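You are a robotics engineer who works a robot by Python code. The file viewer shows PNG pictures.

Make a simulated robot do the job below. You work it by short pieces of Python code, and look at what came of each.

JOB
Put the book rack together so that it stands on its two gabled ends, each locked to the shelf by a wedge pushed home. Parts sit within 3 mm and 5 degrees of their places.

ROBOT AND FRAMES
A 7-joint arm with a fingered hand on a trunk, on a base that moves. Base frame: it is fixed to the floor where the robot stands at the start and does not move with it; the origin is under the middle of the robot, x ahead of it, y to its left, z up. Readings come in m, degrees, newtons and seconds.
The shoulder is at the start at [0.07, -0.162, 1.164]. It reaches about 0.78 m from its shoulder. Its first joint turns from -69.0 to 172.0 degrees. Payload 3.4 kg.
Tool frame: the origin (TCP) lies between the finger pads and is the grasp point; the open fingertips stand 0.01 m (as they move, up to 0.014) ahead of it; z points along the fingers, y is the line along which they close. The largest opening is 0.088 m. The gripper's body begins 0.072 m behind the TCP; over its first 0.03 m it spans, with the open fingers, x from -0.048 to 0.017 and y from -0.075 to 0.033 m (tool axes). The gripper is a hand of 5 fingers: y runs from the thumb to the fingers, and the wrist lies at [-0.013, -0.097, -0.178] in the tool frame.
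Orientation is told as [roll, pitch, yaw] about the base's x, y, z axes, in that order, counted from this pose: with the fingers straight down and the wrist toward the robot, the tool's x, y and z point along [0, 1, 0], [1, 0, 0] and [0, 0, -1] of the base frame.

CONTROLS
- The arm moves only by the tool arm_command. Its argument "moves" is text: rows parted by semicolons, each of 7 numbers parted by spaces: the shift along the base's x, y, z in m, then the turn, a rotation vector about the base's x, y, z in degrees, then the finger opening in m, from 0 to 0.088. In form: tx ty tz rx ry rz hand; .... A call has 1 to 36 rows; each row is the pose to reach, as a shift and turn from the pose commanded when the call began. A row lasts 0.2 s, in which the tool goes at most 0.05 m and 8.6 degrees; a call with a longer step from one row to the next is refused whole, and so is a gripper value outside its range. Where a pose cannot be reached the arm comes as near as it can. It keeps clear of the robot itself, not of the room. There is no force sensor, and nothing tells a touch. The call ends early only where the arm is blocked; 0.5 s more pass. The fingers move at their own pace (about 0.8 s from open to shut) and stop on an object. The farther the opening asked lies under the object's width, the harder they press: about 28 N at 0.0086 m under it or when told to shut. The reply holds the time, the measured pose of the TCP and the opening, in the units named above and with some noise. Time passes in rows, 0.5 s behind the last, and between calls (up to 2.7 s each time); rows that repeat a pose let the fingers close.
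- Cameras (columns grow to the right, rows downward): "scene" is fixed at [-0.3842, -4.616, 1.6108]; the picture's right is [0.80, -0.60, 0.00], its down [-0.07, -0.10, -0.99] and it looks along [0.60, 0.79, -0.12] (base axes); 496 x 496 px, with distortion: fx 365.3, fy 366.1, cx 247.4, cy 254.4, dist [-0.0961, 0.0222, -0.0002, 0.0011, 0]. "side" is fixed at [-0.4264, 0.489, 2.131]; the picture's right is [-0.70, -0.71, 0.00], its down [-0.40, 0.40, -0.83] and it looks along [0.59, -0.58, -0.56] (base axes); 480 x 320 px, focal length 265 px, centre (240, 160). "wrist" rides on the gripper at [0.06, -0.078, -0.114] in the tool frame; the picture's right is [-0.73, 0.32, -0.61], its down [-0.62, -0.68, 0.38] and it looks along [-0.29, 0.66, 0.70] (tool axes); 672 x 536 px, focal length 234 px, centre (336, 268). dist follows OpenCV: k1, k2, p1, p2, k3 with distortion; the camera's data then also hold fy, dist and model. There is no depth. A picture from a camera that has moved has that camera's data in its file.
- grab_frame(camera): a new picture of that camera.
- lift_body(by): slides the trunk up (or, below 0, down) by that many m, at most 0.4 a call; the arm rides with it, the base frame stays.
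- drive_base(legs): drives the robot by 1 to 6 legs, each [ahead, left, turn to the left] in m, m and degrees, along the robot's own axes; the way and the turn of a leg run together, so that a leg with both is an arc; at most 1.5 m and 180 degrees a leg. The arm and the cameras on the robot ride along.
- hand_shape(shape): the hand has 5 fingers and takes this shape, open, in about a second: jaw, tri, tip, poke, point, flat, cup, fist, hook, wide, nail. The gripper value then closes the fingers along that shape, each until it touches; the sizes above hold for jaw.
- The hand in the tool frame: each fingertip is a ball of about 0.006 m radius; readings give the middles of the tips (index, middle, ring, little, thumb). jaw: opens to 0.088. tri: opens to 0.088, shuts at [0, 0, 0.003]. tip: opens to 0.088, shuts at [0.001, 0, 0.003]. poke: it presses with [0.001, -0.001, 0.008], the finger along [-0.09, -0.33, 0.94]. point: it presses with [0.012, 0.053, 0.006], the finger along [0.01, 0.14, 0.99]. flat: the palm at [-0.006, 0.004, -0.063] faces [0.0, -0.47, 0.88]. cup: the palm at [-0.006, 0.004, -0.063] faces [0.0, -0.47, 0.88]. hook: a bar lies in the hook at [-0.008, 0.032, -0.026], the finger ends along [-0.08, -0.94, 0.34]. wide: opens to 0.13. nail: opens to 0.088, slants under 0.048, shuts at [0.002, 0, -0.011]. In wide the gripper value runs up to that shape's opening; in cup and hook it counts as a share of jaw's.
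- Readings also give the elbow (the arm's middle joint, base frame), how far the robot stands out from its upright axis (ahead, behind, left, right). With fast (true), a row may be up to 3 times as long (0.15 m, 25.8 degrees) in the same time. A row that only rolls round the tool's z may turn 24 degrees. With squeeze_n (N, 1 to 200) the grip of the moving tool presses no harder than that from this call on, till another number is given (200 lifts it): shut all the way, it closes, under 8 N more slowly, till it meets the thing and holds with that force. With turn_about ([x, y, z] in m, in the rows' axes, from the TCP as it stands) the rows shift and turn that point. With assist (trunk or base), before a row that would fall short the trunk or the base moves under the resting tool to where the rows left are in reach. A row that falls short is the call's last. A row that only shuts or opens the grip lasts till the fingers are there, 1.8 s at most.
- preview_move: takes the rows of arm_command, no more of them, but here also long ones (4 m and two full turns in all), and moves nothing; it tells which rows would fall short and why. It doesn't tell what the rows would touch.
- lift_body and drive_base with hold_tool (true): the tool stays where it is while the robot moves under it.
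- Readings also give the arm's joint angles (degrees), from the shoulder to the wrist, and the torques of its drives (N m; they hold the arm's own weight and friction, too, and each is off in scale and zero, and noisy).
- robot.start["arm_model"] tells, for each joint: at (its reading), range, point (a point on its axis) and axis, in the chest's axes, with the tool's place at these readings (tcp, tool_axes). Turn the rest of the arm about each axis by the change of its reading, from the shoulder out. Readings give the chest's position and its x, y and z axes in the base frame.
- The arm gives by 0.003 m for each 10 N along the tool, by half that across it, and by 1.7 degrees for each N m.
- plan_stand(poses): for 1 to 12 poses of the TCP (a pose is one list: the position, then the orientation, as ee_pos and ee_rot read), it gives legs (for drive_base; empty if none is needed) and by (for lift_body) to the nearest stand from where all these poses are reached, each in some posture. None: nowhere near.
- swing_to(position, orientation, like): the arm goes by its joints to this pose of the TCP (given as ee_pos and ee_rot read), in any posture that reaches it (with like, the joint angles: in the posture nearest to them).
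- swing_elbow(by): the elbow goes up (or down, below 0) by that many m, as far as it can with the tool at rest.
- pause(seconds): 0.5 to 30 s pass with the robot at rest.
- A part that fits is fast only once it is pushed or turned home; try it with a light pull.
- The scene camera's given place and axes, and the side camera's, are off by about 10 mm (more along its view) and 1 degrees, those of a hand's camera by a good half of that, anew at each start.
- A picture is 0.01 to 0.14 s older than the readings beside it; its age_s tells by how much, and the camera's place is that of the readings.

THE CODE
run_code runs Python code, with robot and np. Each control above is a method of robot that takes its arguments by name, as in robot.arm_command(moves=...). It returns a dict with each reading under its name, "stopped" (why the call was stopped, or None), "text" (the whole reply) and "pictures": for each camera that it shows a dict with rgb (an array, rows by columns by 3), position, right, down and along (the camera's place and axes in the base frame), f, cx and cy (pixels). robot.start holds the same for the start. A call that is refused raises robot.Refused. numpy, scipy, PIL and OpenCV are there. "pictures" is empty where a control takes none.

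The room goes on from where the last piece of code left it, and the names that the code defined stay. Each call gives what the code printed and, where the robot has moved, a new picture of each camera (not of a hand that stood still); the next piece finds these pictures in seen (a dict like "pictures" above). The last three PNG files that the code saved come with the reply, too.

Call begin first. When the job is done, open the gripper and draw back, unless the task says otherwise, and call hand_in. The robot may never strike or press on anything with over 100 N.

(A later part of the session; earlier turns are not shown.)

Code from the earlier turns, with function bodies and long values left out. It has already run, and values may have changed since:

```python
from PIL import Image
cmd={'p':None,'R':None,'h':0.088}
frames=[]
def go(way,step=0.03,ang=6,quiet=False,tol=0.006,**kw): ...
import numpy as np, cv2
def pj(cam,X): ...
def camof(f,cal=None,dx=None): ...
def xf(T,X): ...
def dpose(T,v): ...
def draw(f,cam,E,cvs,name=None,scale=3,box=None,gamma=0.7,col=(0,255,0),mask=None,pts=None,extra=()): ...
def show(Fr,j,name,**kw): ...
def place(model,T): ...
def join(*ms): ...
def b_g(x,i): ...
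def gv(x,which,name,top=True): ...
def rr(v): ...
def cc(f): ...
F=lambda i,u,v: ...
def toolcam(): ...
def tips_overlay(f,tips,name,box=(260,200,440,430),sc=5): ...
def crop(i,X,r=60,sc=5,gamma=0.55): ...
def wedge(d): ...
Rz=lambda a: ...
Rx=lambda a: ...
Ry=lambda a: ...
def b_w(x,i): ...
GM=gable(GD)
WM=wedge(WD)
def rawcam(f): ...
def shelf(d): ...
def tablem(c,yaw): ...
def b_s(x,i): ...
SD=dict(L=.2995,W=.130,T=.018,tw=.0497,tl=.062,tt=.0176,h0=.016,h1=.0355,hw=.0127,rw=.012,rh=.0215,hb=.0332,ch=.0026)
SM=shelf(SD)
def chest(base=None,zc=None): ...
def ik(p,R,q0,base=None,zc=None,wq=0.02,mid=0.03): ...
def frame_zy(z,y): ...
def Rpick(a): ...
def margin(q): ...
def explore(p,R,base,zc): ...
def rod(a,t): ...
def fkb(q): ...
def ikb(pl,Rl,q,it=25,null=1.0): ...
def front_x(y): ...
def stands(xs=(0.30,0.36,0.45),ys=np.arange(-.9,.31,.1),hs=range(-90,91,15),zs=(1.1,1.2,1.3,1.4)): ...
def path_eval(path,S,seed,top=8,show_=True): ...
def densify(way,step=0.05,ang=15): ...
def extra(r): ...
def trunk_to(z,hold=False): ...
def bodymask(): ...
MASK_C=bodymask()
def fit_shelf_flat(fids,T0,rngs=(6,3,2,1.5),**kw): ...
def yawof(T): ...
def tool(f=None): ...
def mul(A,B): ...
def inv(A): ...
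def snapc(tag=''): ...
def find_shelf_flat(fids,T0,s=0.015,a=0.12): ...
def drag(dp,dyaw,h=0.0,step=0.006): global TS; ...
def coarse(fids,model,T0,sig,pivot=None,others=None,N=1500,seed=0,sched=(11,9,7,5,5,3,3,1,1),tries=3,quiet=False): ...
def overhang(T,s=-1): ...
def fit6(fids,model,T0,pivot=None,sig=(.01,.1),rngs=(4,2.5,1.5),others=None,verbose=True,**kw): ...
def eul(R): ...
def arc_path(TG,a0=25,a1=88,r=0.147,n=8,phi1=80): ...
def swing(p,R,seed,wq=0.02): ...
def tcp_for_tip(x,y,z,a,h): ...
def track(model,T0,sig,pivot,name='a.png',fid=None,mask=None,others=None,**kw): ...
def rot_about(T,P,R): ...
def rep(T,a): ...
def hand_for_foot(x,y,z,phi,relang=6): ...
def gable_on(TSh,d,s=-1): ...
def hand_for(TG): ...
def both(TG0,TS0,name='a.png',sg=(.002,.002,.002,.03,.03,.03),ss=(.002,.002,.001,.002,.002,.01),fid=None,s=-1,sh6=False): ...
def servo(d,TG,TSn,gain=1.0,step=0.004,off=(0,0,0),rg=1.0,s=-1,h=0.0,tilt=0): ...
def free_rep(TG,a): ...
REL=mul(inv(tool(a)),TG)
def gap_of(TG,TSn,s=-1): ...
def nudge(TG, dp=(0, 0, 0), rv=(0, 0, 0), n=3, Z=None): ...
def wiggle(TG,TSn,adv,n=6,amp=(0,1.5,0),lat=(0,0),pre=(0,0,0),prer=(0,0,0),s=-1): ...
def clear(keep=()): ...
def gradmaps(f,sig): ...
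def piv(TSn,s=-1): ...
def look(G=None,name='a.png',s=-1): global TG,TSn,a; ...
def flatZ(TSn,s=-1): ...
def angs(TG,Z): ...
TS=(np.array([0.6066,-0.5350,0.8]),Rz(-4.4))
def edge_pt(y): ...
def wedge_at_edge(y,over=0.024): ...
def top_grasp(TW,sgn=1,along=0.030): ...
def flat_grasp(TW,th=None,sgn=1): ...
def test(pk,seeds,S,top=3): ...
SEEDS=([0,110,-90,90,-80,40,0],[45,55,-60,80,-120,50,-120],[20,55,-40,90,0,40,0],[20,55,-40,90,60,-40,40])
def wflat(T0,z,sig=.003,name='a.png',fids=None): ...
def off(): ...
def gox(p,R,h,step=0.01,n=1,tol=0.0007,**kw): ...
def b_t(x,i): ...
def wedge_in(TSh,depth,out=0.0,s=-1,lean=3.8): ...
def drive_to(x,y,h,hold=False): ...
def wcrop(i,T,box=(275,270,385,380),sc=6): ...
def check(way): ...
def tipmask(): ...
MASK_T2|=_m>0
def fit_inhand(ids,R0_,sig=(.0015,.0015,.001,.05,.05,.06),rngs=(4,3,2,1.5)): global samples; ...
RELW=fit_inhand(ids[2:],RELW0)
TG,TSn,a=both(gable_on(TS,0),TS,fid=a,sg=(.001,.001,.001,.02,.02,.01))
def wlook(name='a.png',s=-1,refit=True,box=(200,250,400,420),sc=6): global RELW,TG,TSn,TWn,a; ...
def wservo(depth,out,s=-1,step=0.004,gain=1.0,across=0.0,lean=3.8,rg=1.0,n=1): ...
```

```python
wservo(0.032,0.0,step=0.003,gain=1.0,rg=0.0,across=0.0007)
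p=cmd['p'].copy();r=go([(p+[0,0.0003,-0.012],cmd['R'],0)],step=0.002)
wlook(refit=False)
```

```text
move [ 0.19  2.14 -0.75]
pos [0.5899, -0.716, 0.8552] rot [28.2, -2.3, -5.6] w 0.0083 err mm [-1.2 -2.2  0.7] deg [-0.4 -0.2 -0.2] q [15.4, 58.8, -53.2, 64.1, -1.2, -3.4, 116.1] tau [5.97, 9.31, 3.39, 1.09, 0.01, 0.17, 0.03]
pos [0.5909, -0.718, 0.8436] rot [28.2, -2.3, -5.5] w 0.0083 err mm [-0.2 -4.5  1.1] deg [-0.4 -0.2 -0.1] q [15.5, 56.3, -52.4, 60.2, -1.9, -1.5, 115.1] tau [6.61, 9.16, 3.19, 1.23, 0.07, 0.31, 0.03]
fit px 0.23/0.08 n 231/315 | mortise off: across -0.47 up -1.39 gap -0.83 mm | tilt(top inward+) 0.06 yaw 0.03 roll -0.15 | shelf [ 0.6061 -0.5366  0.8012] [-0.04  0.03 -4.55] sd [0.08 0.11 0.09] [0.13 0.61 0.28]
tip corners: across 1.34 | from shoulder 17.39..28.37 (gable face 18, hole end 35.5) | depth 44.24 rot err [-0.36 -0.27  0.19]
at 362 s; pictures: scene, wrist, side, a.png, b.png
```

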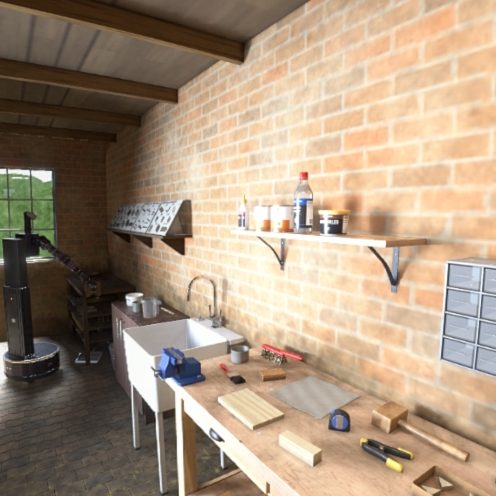

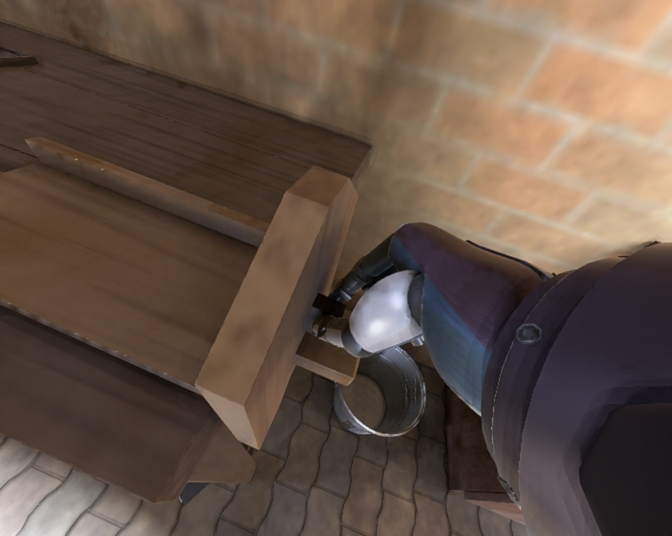

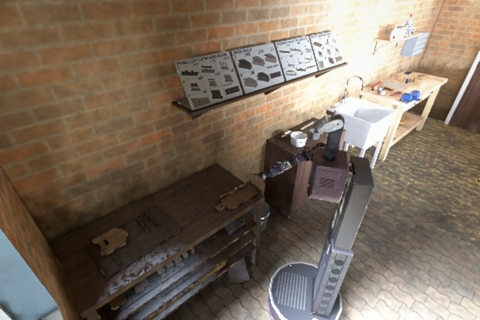

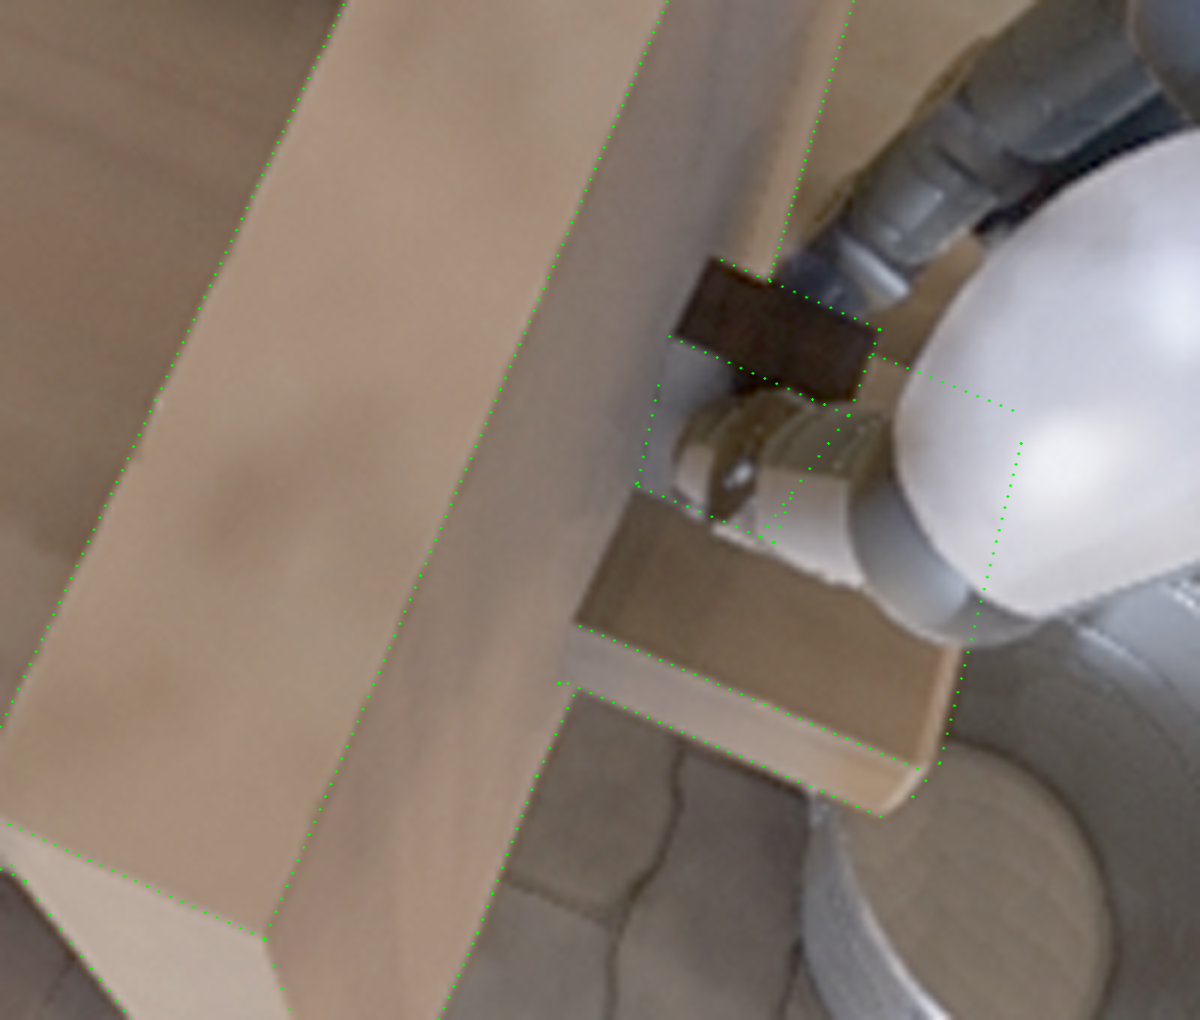

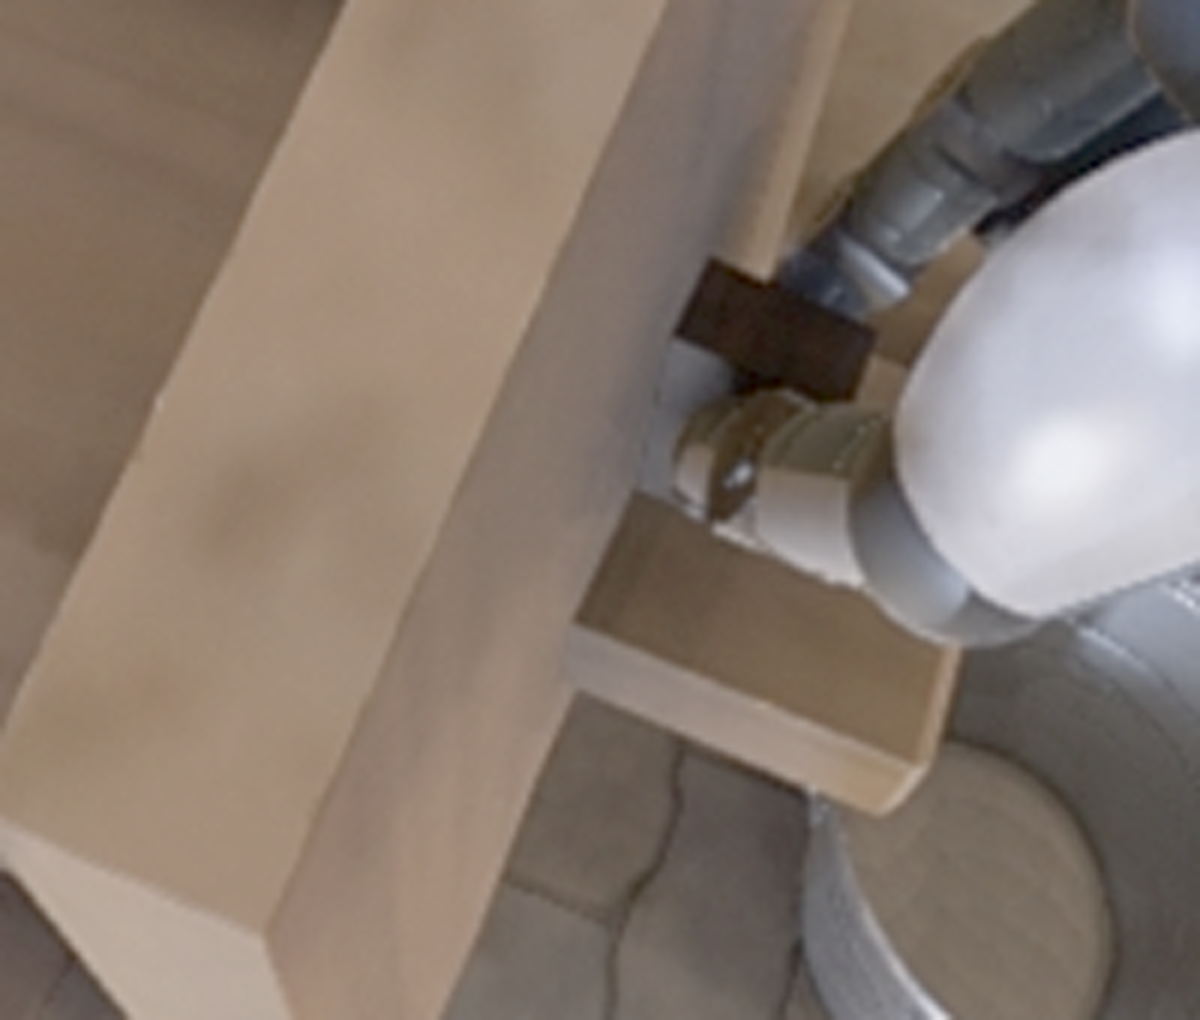

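```python
p=cmd['p'].copy();r=go([(p+[0,0.0,-0.005],cmd['R'],0)],step=0.001)
def wlook2(name='a.png',s=-1,box=(200,250,400,420),sc=6):
    global TG,TSn,a,TWn
    a=snapc();frames[a]['mask']=MASK_C|MASK_T2
    TG,TSn,a=both(TG,TSn,None,sg=(.001,.001,.001,.02,.01,.01),ss=(.001,.001,.001,.02,.004,.01),fid=a,s=s,sh6=True)
    TWn=mul(tool(a),RELW);L=mul(inv(TSn),TWn)
    c=xf(L,np.array([[.0055,.075,0],[-.0055,.075,0]]))
    print('tip corners: across %.2f | from shoulder %.2f..%.2f | depth %.2f'%(c[:,0].mean()*1000,(s*c[0,1]-SD['L']/2)*1000,(s*c[1,1]-SD['L']/2)*1000,(.0178-c[:,2].mean())*1000))
    m=join(place(GM,TG),place(SM,TSn),place(WM,TWn))
    draw(frames[a],camof(frames[a]),m[0],m[1],name,box=box,scale=sc,gamma=0.55)
wlook2()
```

```text
pos [0.5903, -0.7167, 0.8377] rot [28.3, -2.2, -5.6] w 0.0083 err mm [-0.8 -3.2  0.2] deg [-0.3 -0.1 -0.2] q [15.4, 55.2, -51.7, 58.5, -2.3, -0.6, 114.6] tau [5.01, 9.0, 3.26, 1.06, 0.02, 0.26, 0.0]
fit px 0.22/0.15 n 247/315 | mortise off: across -0.20 up 0.58 gap -2.15 mm | tilt(top inward+) 0.14 yaw -0.03 roll 2.42 | shelf [ 0.6061 -0.537   0.7991] [ 0.09 -2.44 -4.54] sd [0.07 0.09 0.08] [0.17 0.84 0.39]
tip corners: across -0.90 | from shoulder 16.28..27.26 | depth 47.57
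at 364 s; pictures: scene, wrist, side, a.png
```

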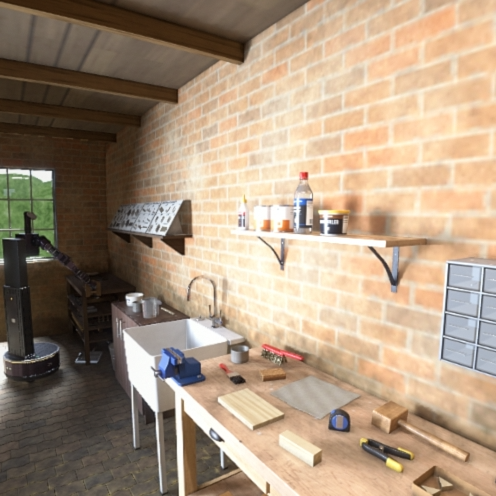

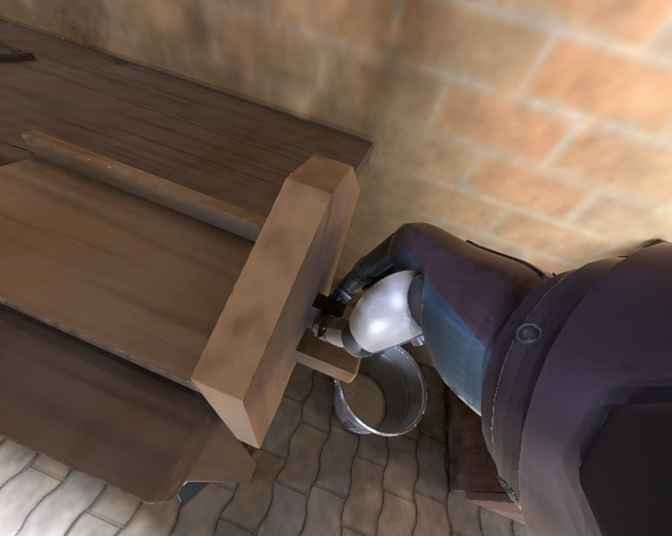

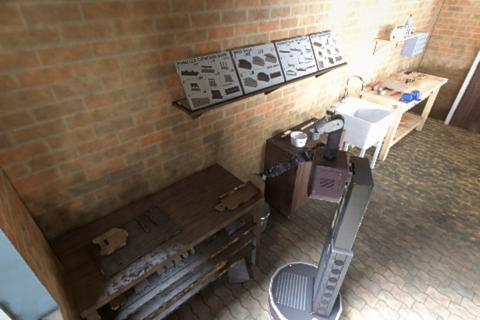

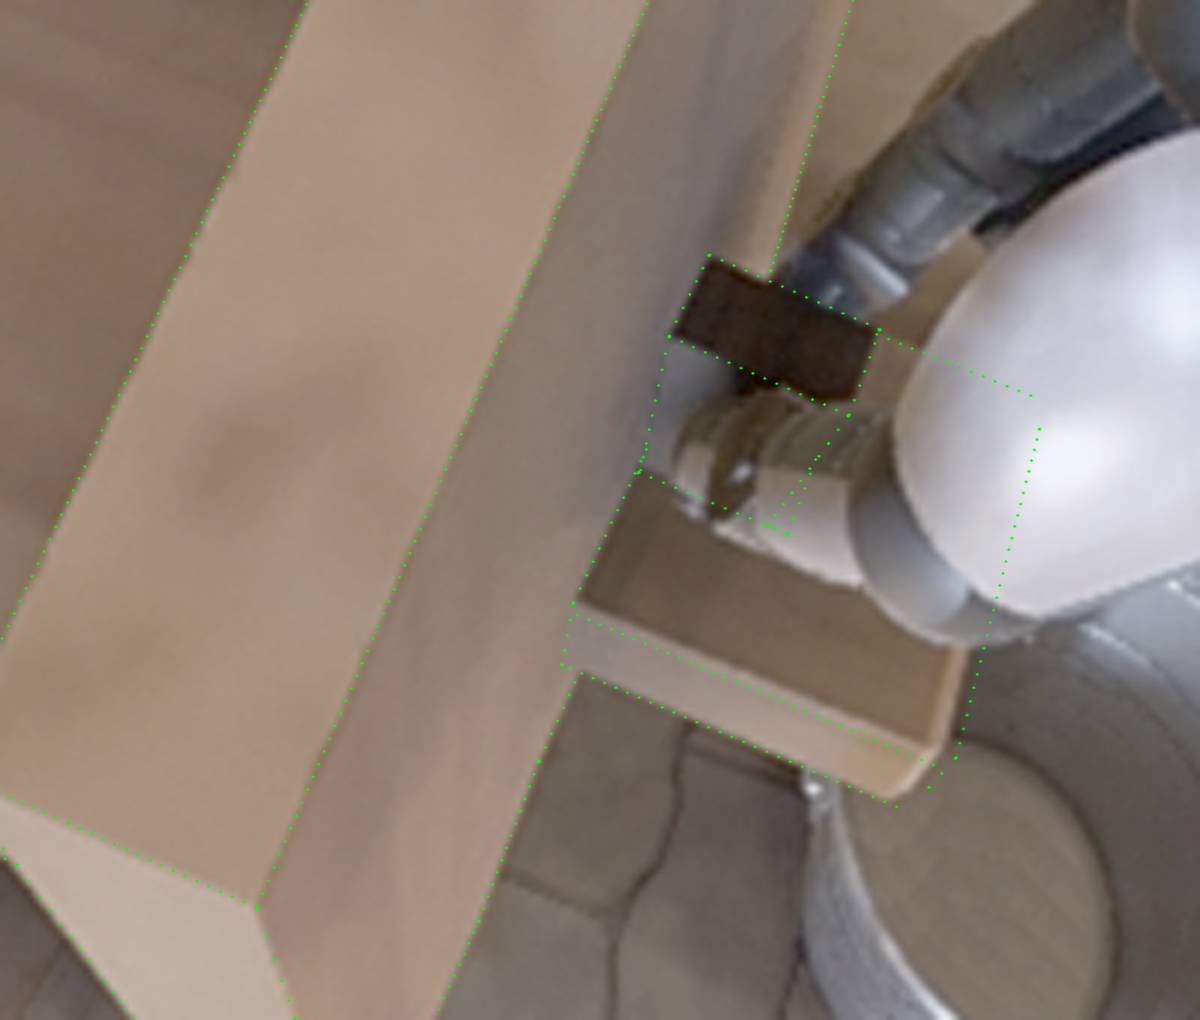

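```python
I4=(np.zeros(3),np.eye(3))
GA=gable_on(I4,0,-1);GA=(GA[0]+np.array([0,0,-0.0004]),GA[1])
AM=join(place(GM,GA),place(SM,I4))
def alook(T0,name='a.png',fid=None,box=(200,250,400,420),sc=6,sig=(.001,.001,.001,.02,.005,.01),pv=(0,-.16,.009),model=None,mask=None):
    global a
    model=AM if model is None else model
    a=snapc() if fid is None else fid
    if mask is not None: frames[a]['mask']=mask
    T=coarse([a],model,T0,sig,pivot=pv,quiet=True,tries=2);T,Fr=fit6([a],model,T,pivot=pv,verbose=False)
    m=place(model,T)
    if name: draw(frames[a],camof(frames[a]),m[0],m[1],name,box=box,scale=sc,gamma=0.55)
    print('assembly',np.round(T[0],4),eul(T[1]),'px %.2f n %d'%(np.median(abs(Fr['R'][0])),len(Fr['R'][0])))
    return T
def wdepth(T,s=-1):
    TW_=mul(tool(a),RELW);L=mul(inv(T),TW_);c=xf(L,np.array([[.0055,.075,0],[-.0055,.075,0]]))
    print('   tip corners: across %.2f | from shoulder %.2f..%.2f | depth %.2f'%(c[:,0].mean()*1000,(s*c[0,1]-SD['L']/2)*1000,(s*c[1,1]-SD['L']/2)*1000,(.0178-c[:,2].mean())*1000))
TA=alook(TS,None,fid=a-1);wdepth(TA)
TA=alook(TS,None,fid=len(frames)-1);wdepth(TA)
p=cmd['p'].copy();r=go([(p+[0,0.0,-0.003],cmd['R'],0)],step=0.001)
TA=alook(TA,mask=MASK_C|MASK_T2);wdepth(TA)
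Image.fromarray(np.hstack([wcrop(i,mul(tool(i),RELW)) for i in (a-1,a)])).save('b.png')
```

```text
assembly [ 0.6064 -0.5357  0.8007] [ 0.02 -0.17 -4.49] px 0.24 n 545
   tip corners: across 0.83 | from shoulder 18.29..29.28 | depth 43.55
assembly [ 0.6061 -0.5348  0.8003] [ 0.07 -0.1  -4.54] px 0.24 n 558
   tip corners: across 0.58 | from shoulder 18.45..29.43 | depth 48.83
pos [0.5907, -0.7168, 0.8347] rot [28.3, -2.2, -5.5] w 0.0083 err mm [-0.4 -3.3  0.2] deg [-0.3 -0.1 -0.1] q [15.8, 54.4, -51.8, 57.0, -2.4, 0.1, 114.3] tau [6.1, 9.45, 2.89, 1.56, 0.12, 0.22, 0.05]
assembly [ 0.6055 -0.5348  0.8   ] [ 0.05 -0.09 -4.45] px 0.26 n 563
   tip corners: across 1.14 | from shoulder 18.30..29.28 | depth 52.17
at 365 s; pictures: scene, wrist, side, a.png, b.png
```

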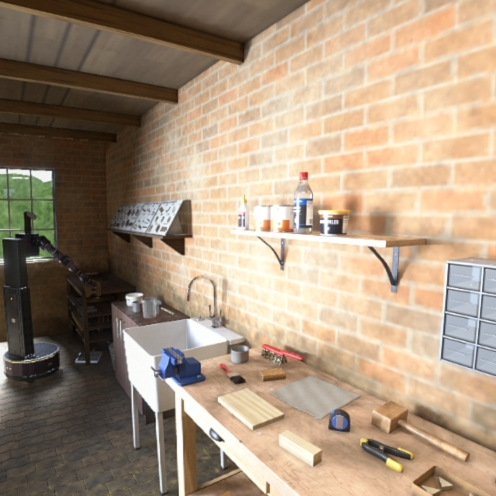

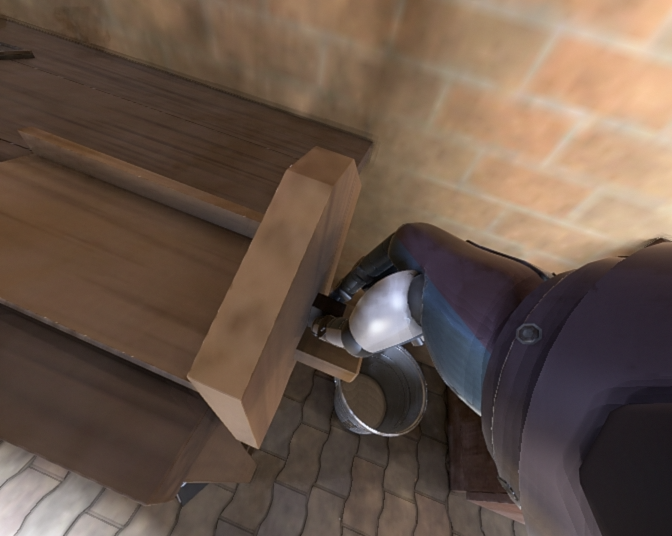

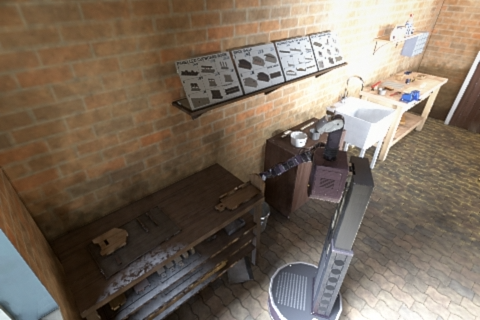

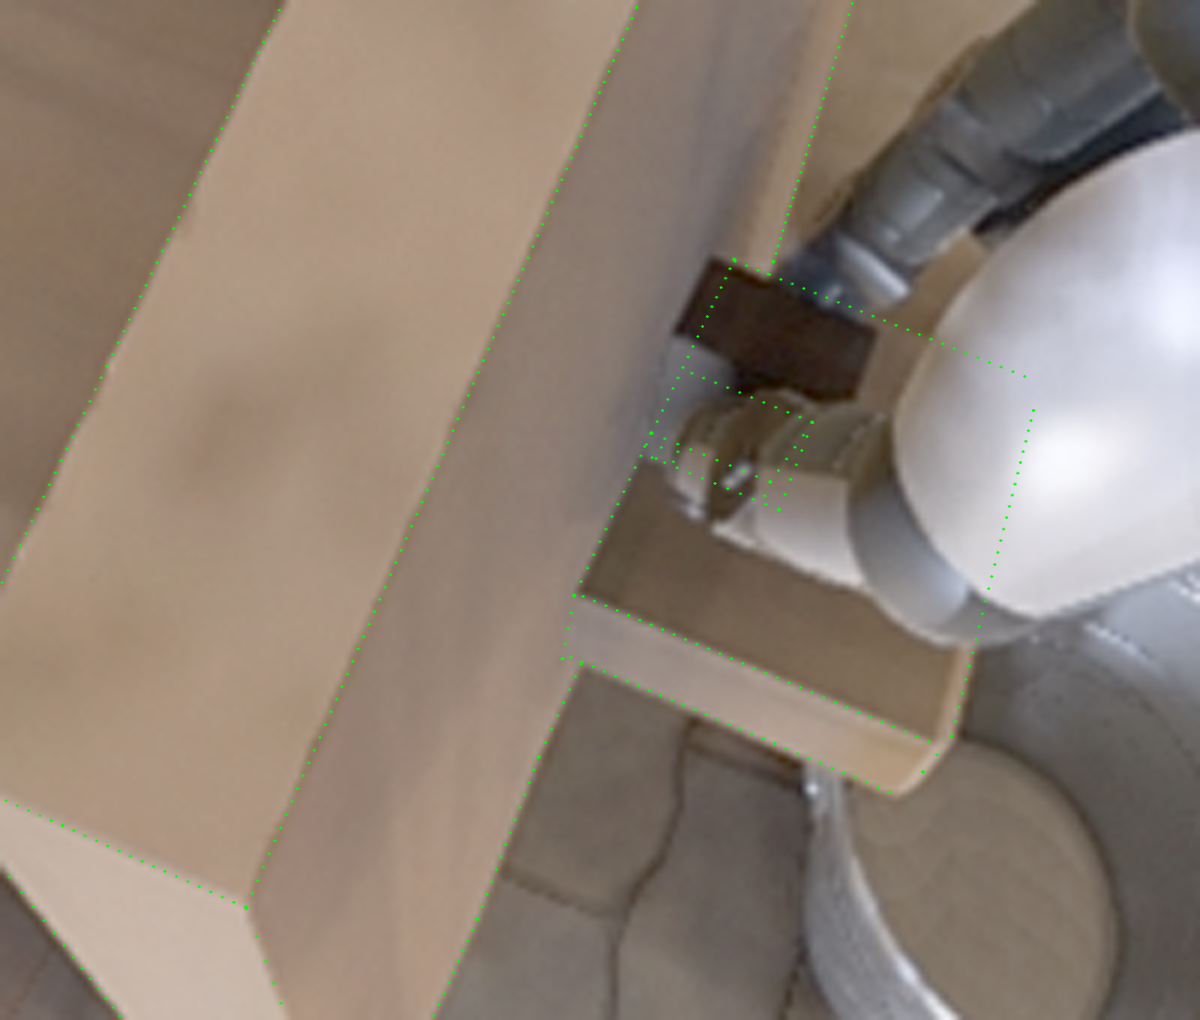

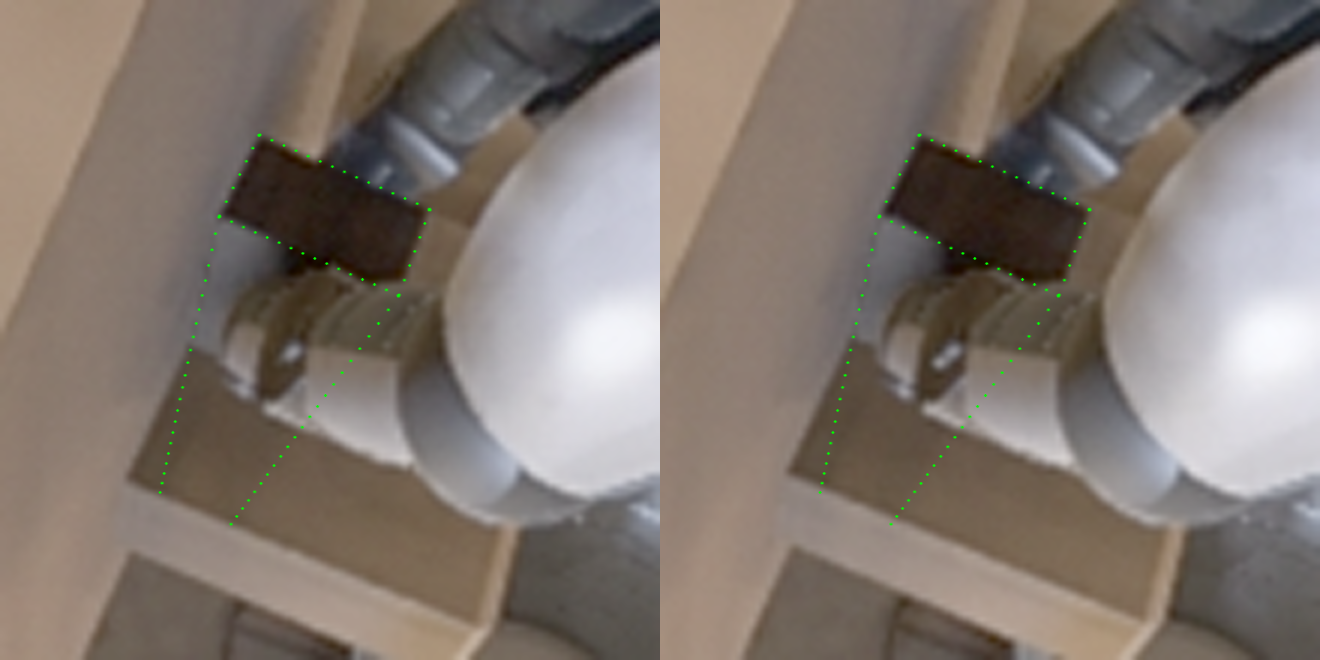

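```python
p=cmd['p'].copy();r=go([(p+[0,0.0,-0.003],cmd['R'],0)],step=0.001)
TA=alook(TA,mask=MASK_C|MASK_T2);wdepth(TA)
Image.fromarray(np.hstack([wcrop(i,mul(tool(i),RELW)) for i in (a-1,a)])).save('b.png')
```

```text
pos [0.5906, -0.7159, 0.8334] rot [28.4, -2.3, -5.5] w 0.0083 err mm [-0.5 -2.4  1.9] deg [-0.2 -0.2 -0.1] q [15.7, 54.0, -51.4, 56.3, -2.5, 0.7, 114.1] tau [4.31, 8.1, 1.83, -0.03, -0.06, -0.05, -0.07]
assembly [ 0.6061 -0.5344  0.8   ] [ 0.04 -0.13 -4.52] px 0.27 n 567
   tip corners: across 0.98 | from shoulder 18.63..29.61 | depth 53.05
at 366 s; pictures: scene, wrist, side, a.png, b.png
```

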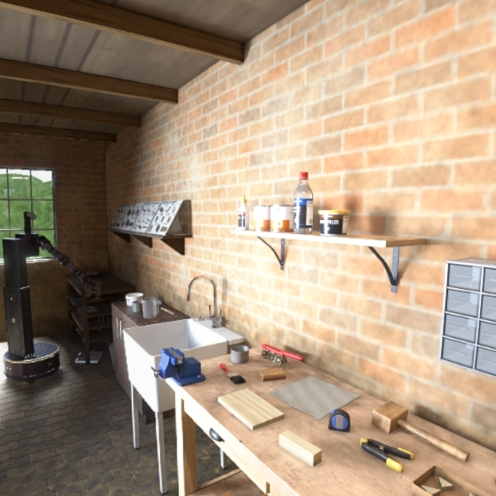

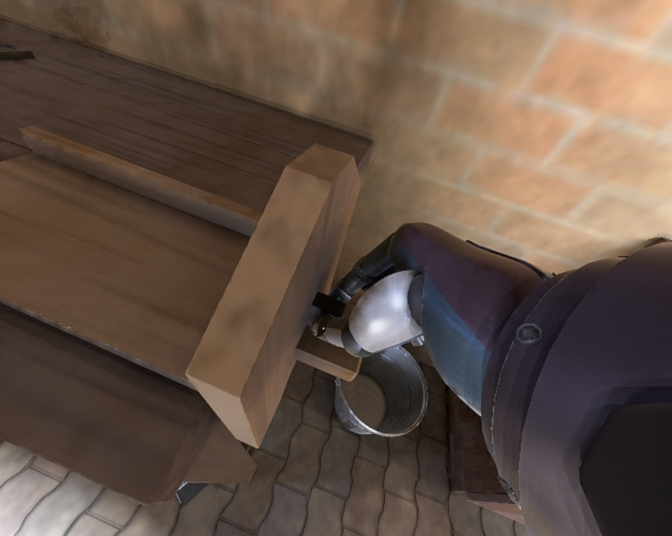

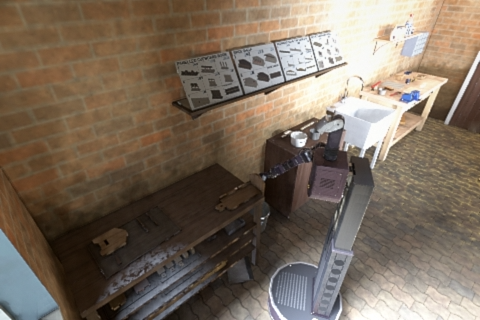

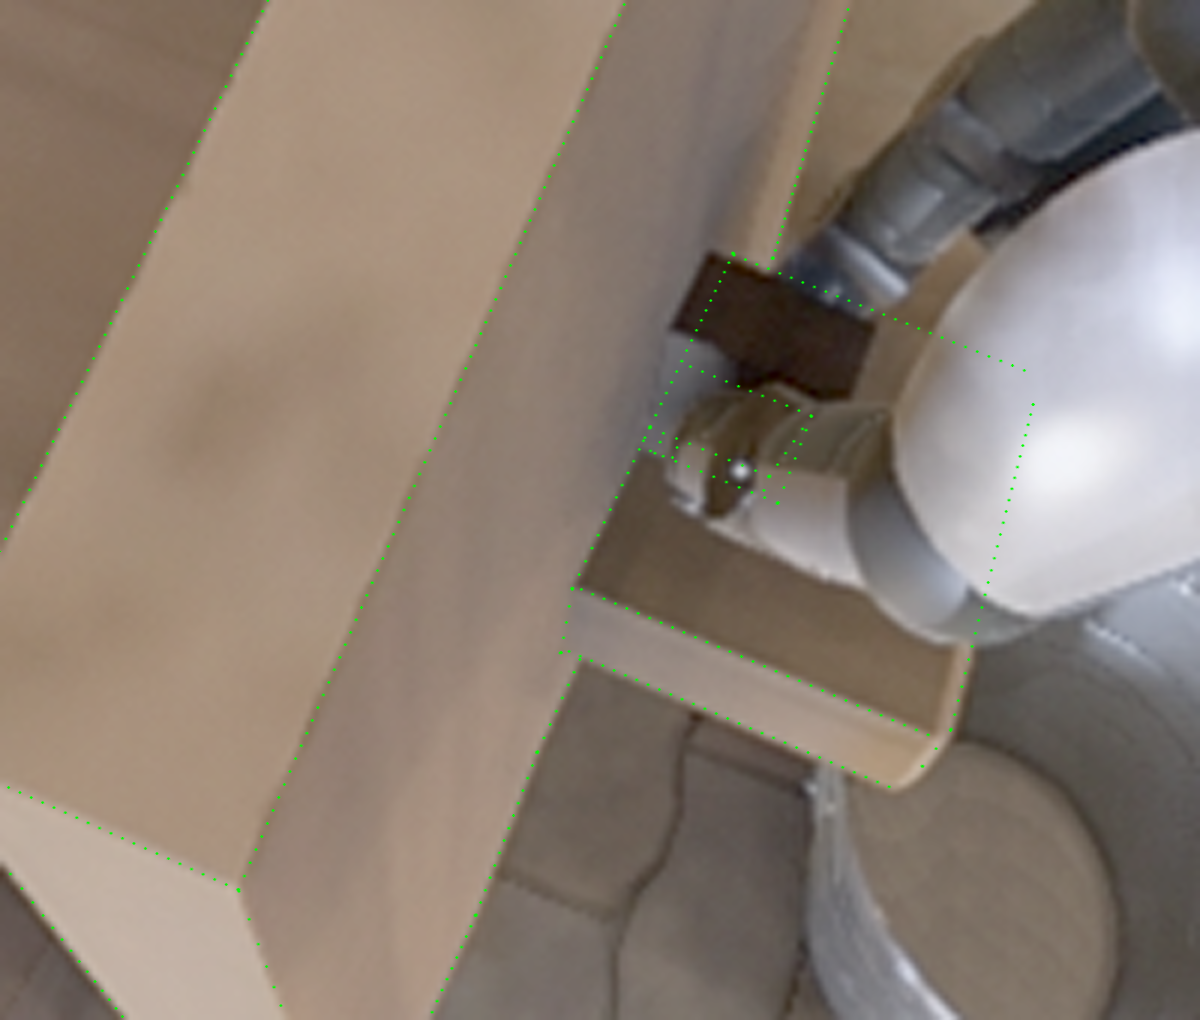

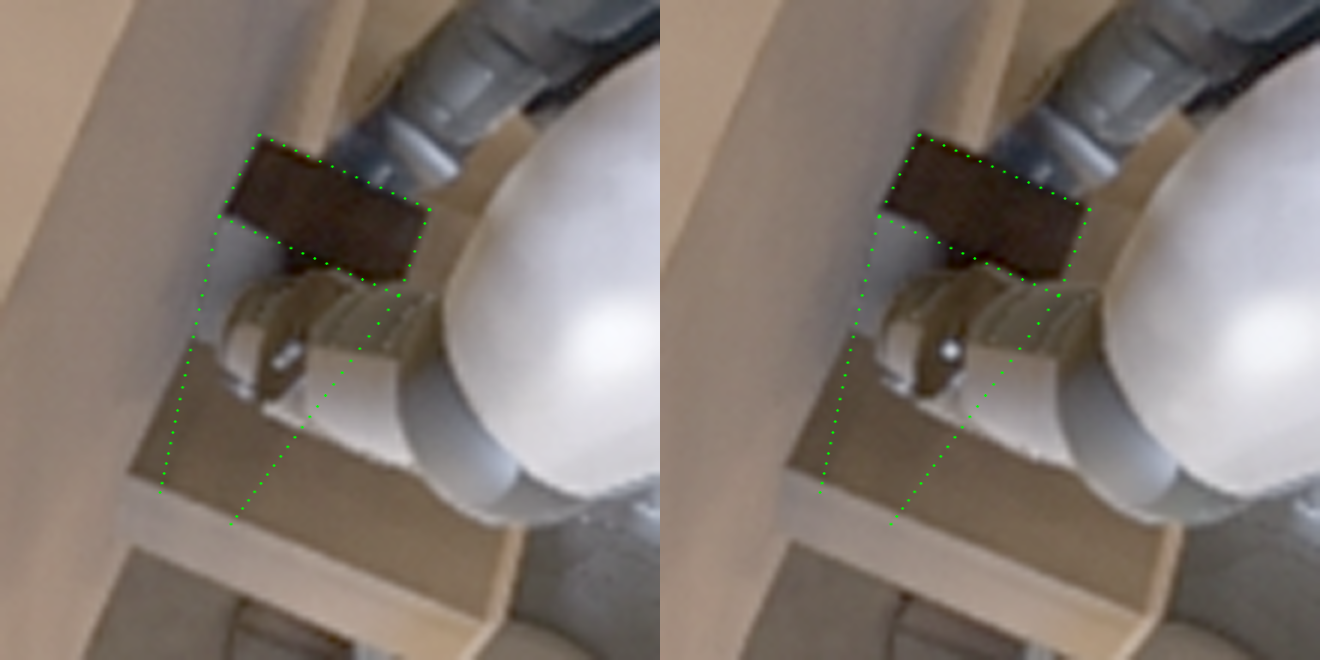

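```python
p=cmd['p'].copy();r=go([(p+[0,0.0,-0.0025],cmd['R'],0)],step=0.001)
TA=alook(TA,mask=MASK_C|MASK_T2);wdepth(TA)
r=go([(p+[0,-0.0005,0.0015],cmd['R'],0)],step=0.001)
TA=alook(TA,mask=MASK_C|MASK_T2);wdepth(TA)
Image.fromarray(np.hstack([wcrop(i,mul(tool(i),RELW)) for i in (a-1,a)])).save('b.png')
```

```text
pos [0.5904, -0.7156, 0.833] rot [28.4, -2.3, -5.6] w 0.0085 err mm [-0.7 -2.1  4. ] deg [-0.2 -0.2 -0.2] q [15.5, 53.8, -51.1, 56.1, -2.6, 0.7, 113.9] tau [2.6, 7.38, 1.22, 0.22, -0.13, -0.11, -0.17]
assembly [ 0.6061 -0.5345  0.7999] [ 0.01 -0.13 -4.54] px 0.24 n 567
   tip corners: across 0.92 | from shoulder 18.26..29.24 | depth 53.48
pos [0.5905, -0.7157, 0.8335] rot [28.3, -2.2, -5.5] w 0.0084 err mm [-0.6 -1.7  0.5] deg [-0.3 -0.1 -0.1] q [15.6, 54.2, -51.6, 56.6, -2.4, 0.5, 114.1] tau [4.99, 8.9, 2.33, 0.56, 0.0, -0.14, -0.04]
assembly [ 0.6062 -0.5344  0.7997] [ 0.   -0.09 -4.54] px 0.25 n 562
   tip corners: across 0.83 | from shoulder 18.44..29.42 | depth 52.77
at 368 s; pictures: scene, wrist, side, a.png, b.png
```

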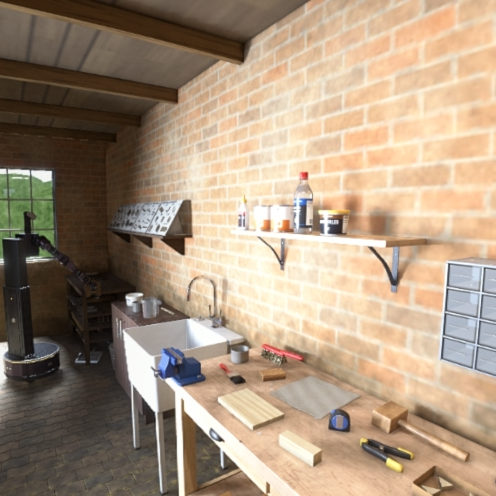

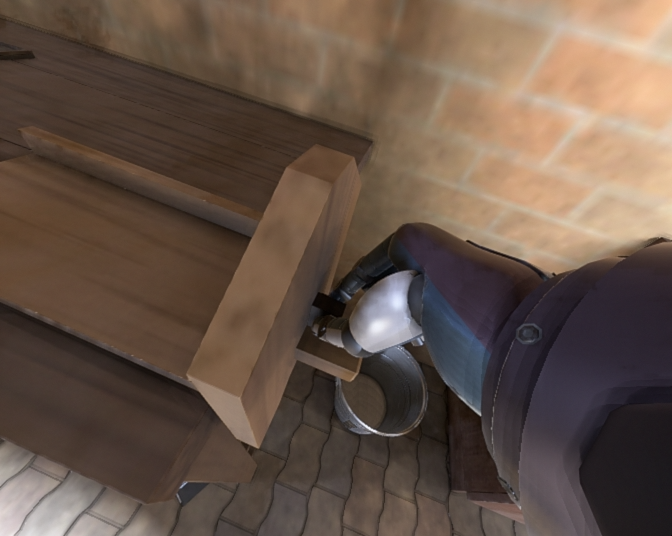

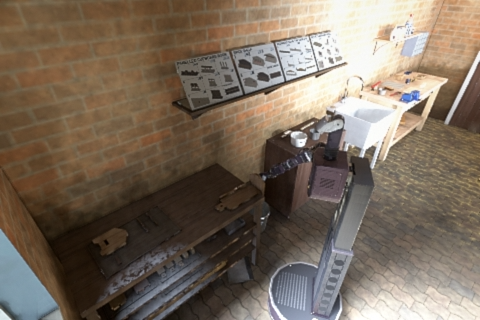

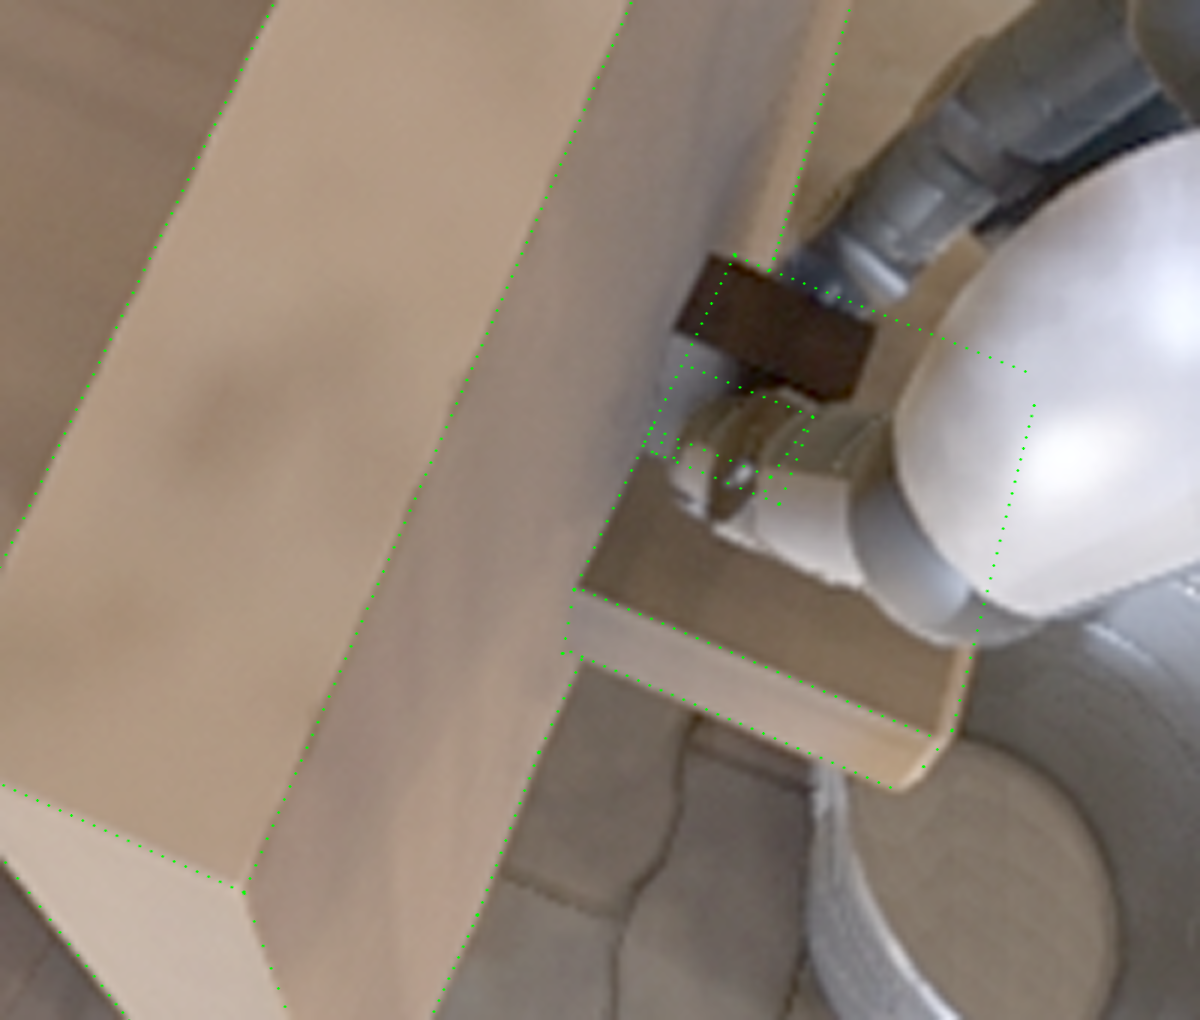

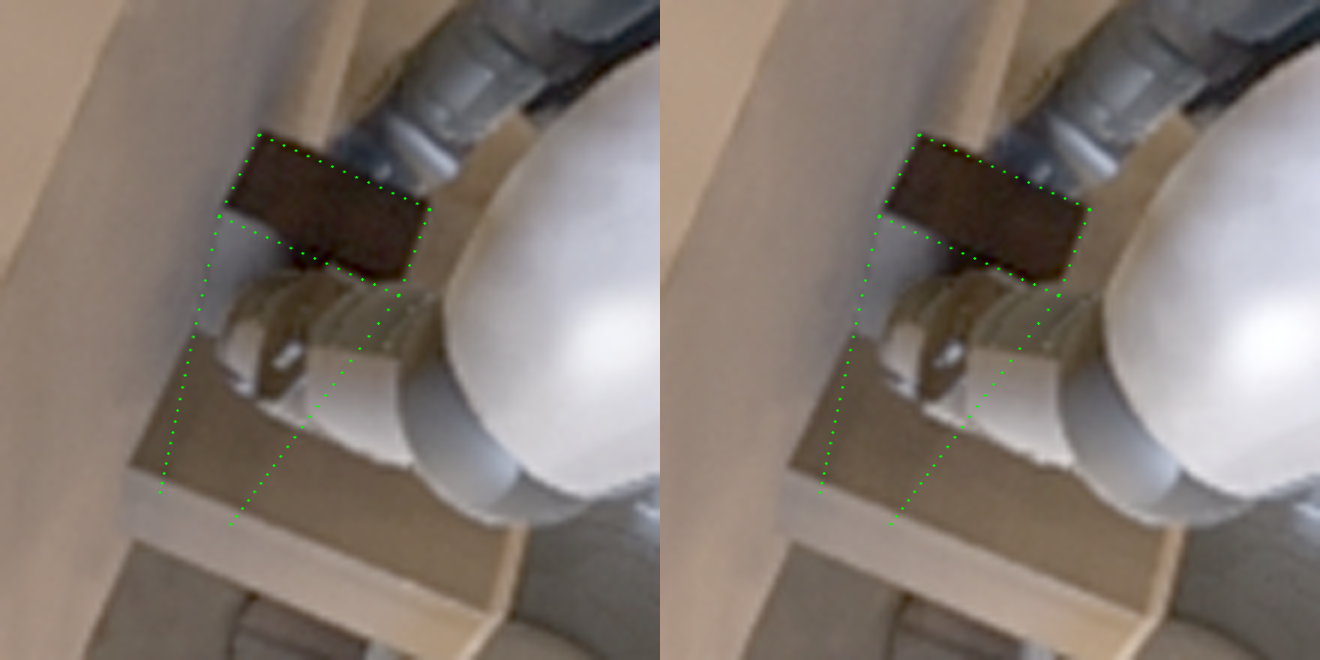

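```python
p=cmd['p'].copy();R=cmd['R'].copy()
r=go([(p+[0,-0.001,0],R,0.02,2),(p+[0,-0.002,0],R,0.032,2)],step=0.002)
print(r['fingertips'])
r=go([(p+[0,-0.012,0.012],R,0.032),(p+[0,-0.04,0.05],R,0.032),(p+[-0.01,-0.07,0.09],R,0.032,2)],step=0.012)
TA=alook(TA,mask=MASK_C|MASK_T2,box=(100,220,400,470),sc=4);ida=[a]
TWh=wedge_in(TA,0.052);m=join(place(AM,TA),place(WM,TWh));draw(frames[a],camof(frames[a]),m[0],m[1],'a.png',box=(180,260,360,420),scale=6,gamma=0.55)
```

```text
pos [0.5906, -0.7182, 0.8332] rot [28.3, -2.2, -5.5] w 0.0317 err mm [-0.5 -2.2  0.2] deg [-0.3 -0.1 -0.1] q [15.5, 54.2, -51.4, 56.4, -2.4, 0.7, 114.0] tau [5.79, 10.13, 3.13, 1.07, 0.1, 0.11, 0.05]
[[0.0005, 0.0219, 0.0043], [-0.0066, -0.0022, -0.0387], [-0.0205, -0.0055, -0.047], [-0.0302, -0.0079, -0.0525], [0.0, -0.0229, 0.0012]]
pos [0.58, -0.7862, 0.9226] rot [28.2, -2.3, -5.6] w 0.0317 err mm [-1.1 -2.2 -0.4] deg [-0.4 -0.2 -0.2] q [1.1, 74.6, -42.3, 76.2, 4.3, -0.1, 117.4] tau [3.73, 11.47, 4.25, 0.16, -0.02, 0.13, -0.01]
assembly [ 0.6063 -0.5345  0.7992] [-0.07 -0.15 -4.57] px 0.15 n 471
at 372 s; pictures: scene, wrist, side, a.png
```

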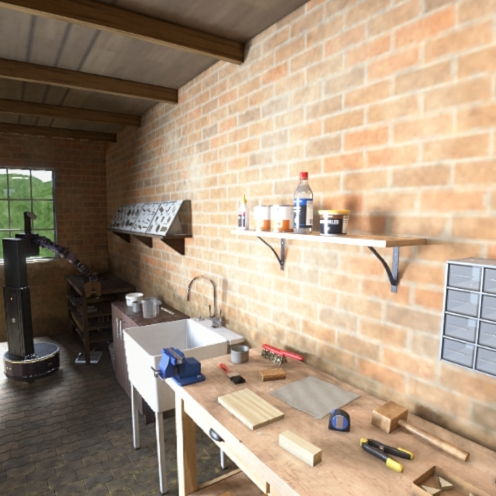

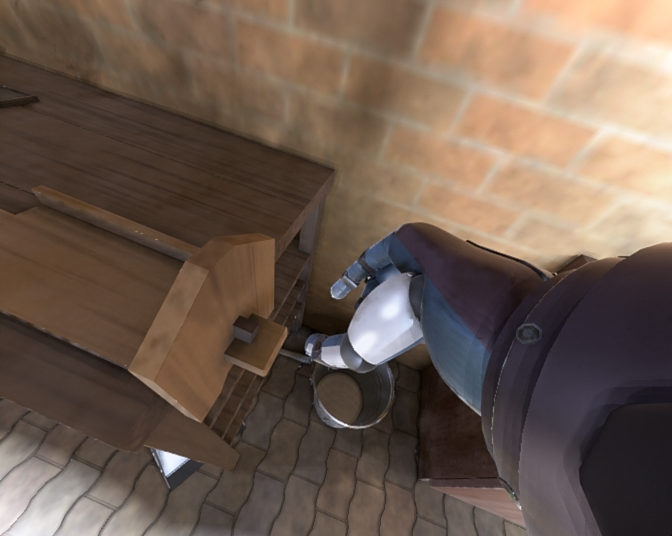

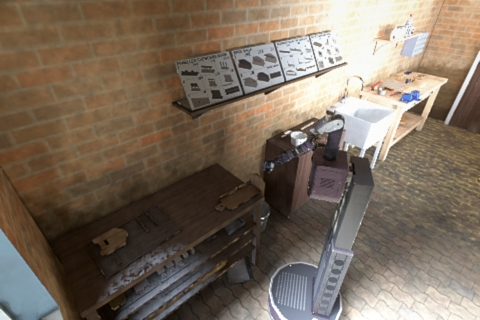

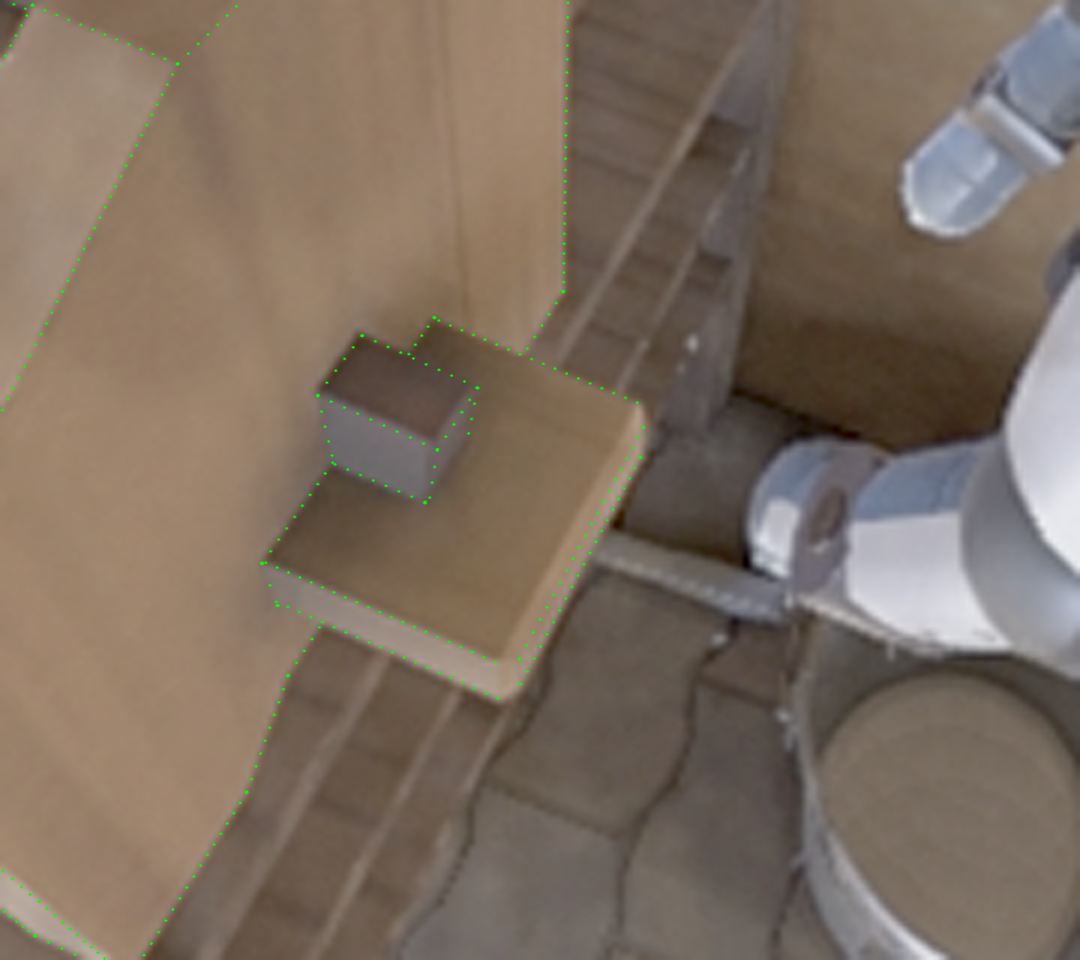

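```python
print('REL',REL[0],eul(REL[1]));print(SEEDS)
print(frames[a].keys())
print(robot.start['arm_model'])
```

```text
REL [-0.0011  0.0054  0.1374] [ -90.39   -0.66 -175.36]
([0, 110, -90, 90, -80, 40, 0], [45, 55, -60, 80, -120, 50, -120], [20, 55, -40, 90, 0, 40, 0], [20, 55, -40, 90, 60, -40, 40])
dict_keys(['position', 'right', 'down', 'along', 'f', 'cx', 'cy', 'age_s', 'rgb', 'tag', 'ee', 'rot', 'q', 'base', 'w', 'cp', 'cR', 'i', 'mask', ('raw', 0.5), ('g', 11), ('g', 9), ('g', 7), ('g', 5), ('g', 3), ('g', 1)])
{'at': [30.9, 81.9, -9.67, 121.48, -105.32, 80.97, -147.12], 'range': [[-66.0, 170.0], [-23.0, 147.0], [-147.0, 147.0], [2.0, 144.0], [-164.0, 164.0], [-81.0, 81.0], [-172.0, 172.0]], 'point': [[0.0698, -0.0924, 0.0002], [0.0698, -0.1589, 0.0004], [0.0765, -0.2507, -0.0106], [0.1187, -0.4642, -0.0259], [0.1975, -0.443, 0.0078], [0.3318, -0.3475, 0.0738], [0.3649, -0.3476, 0.0299]], 'axis': [[0.0, -1.0, 0.0023], [-0.858, -0.0012, -0.5137], [0.0723, -0.9903, -0.1185], [-0.3573, -0.1367, 0.9239], [0.7564, 0.538, 0.3721], [-0.4341, 0.8384, -0.3297], [0.602, -0.0024, -0.7985]], 'slides': [False, False, False, False, False, False, False], 'tcp': [0.4287, -0.3354, -0.104], 'tool_axes': [[-0.0006, 1.0, -0.0035], [1.0, 0.0006, 0.0002], [0.0002, -0.0035, -1.0]]}
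at 372 s; pictures: none, as the robot has not moved
```

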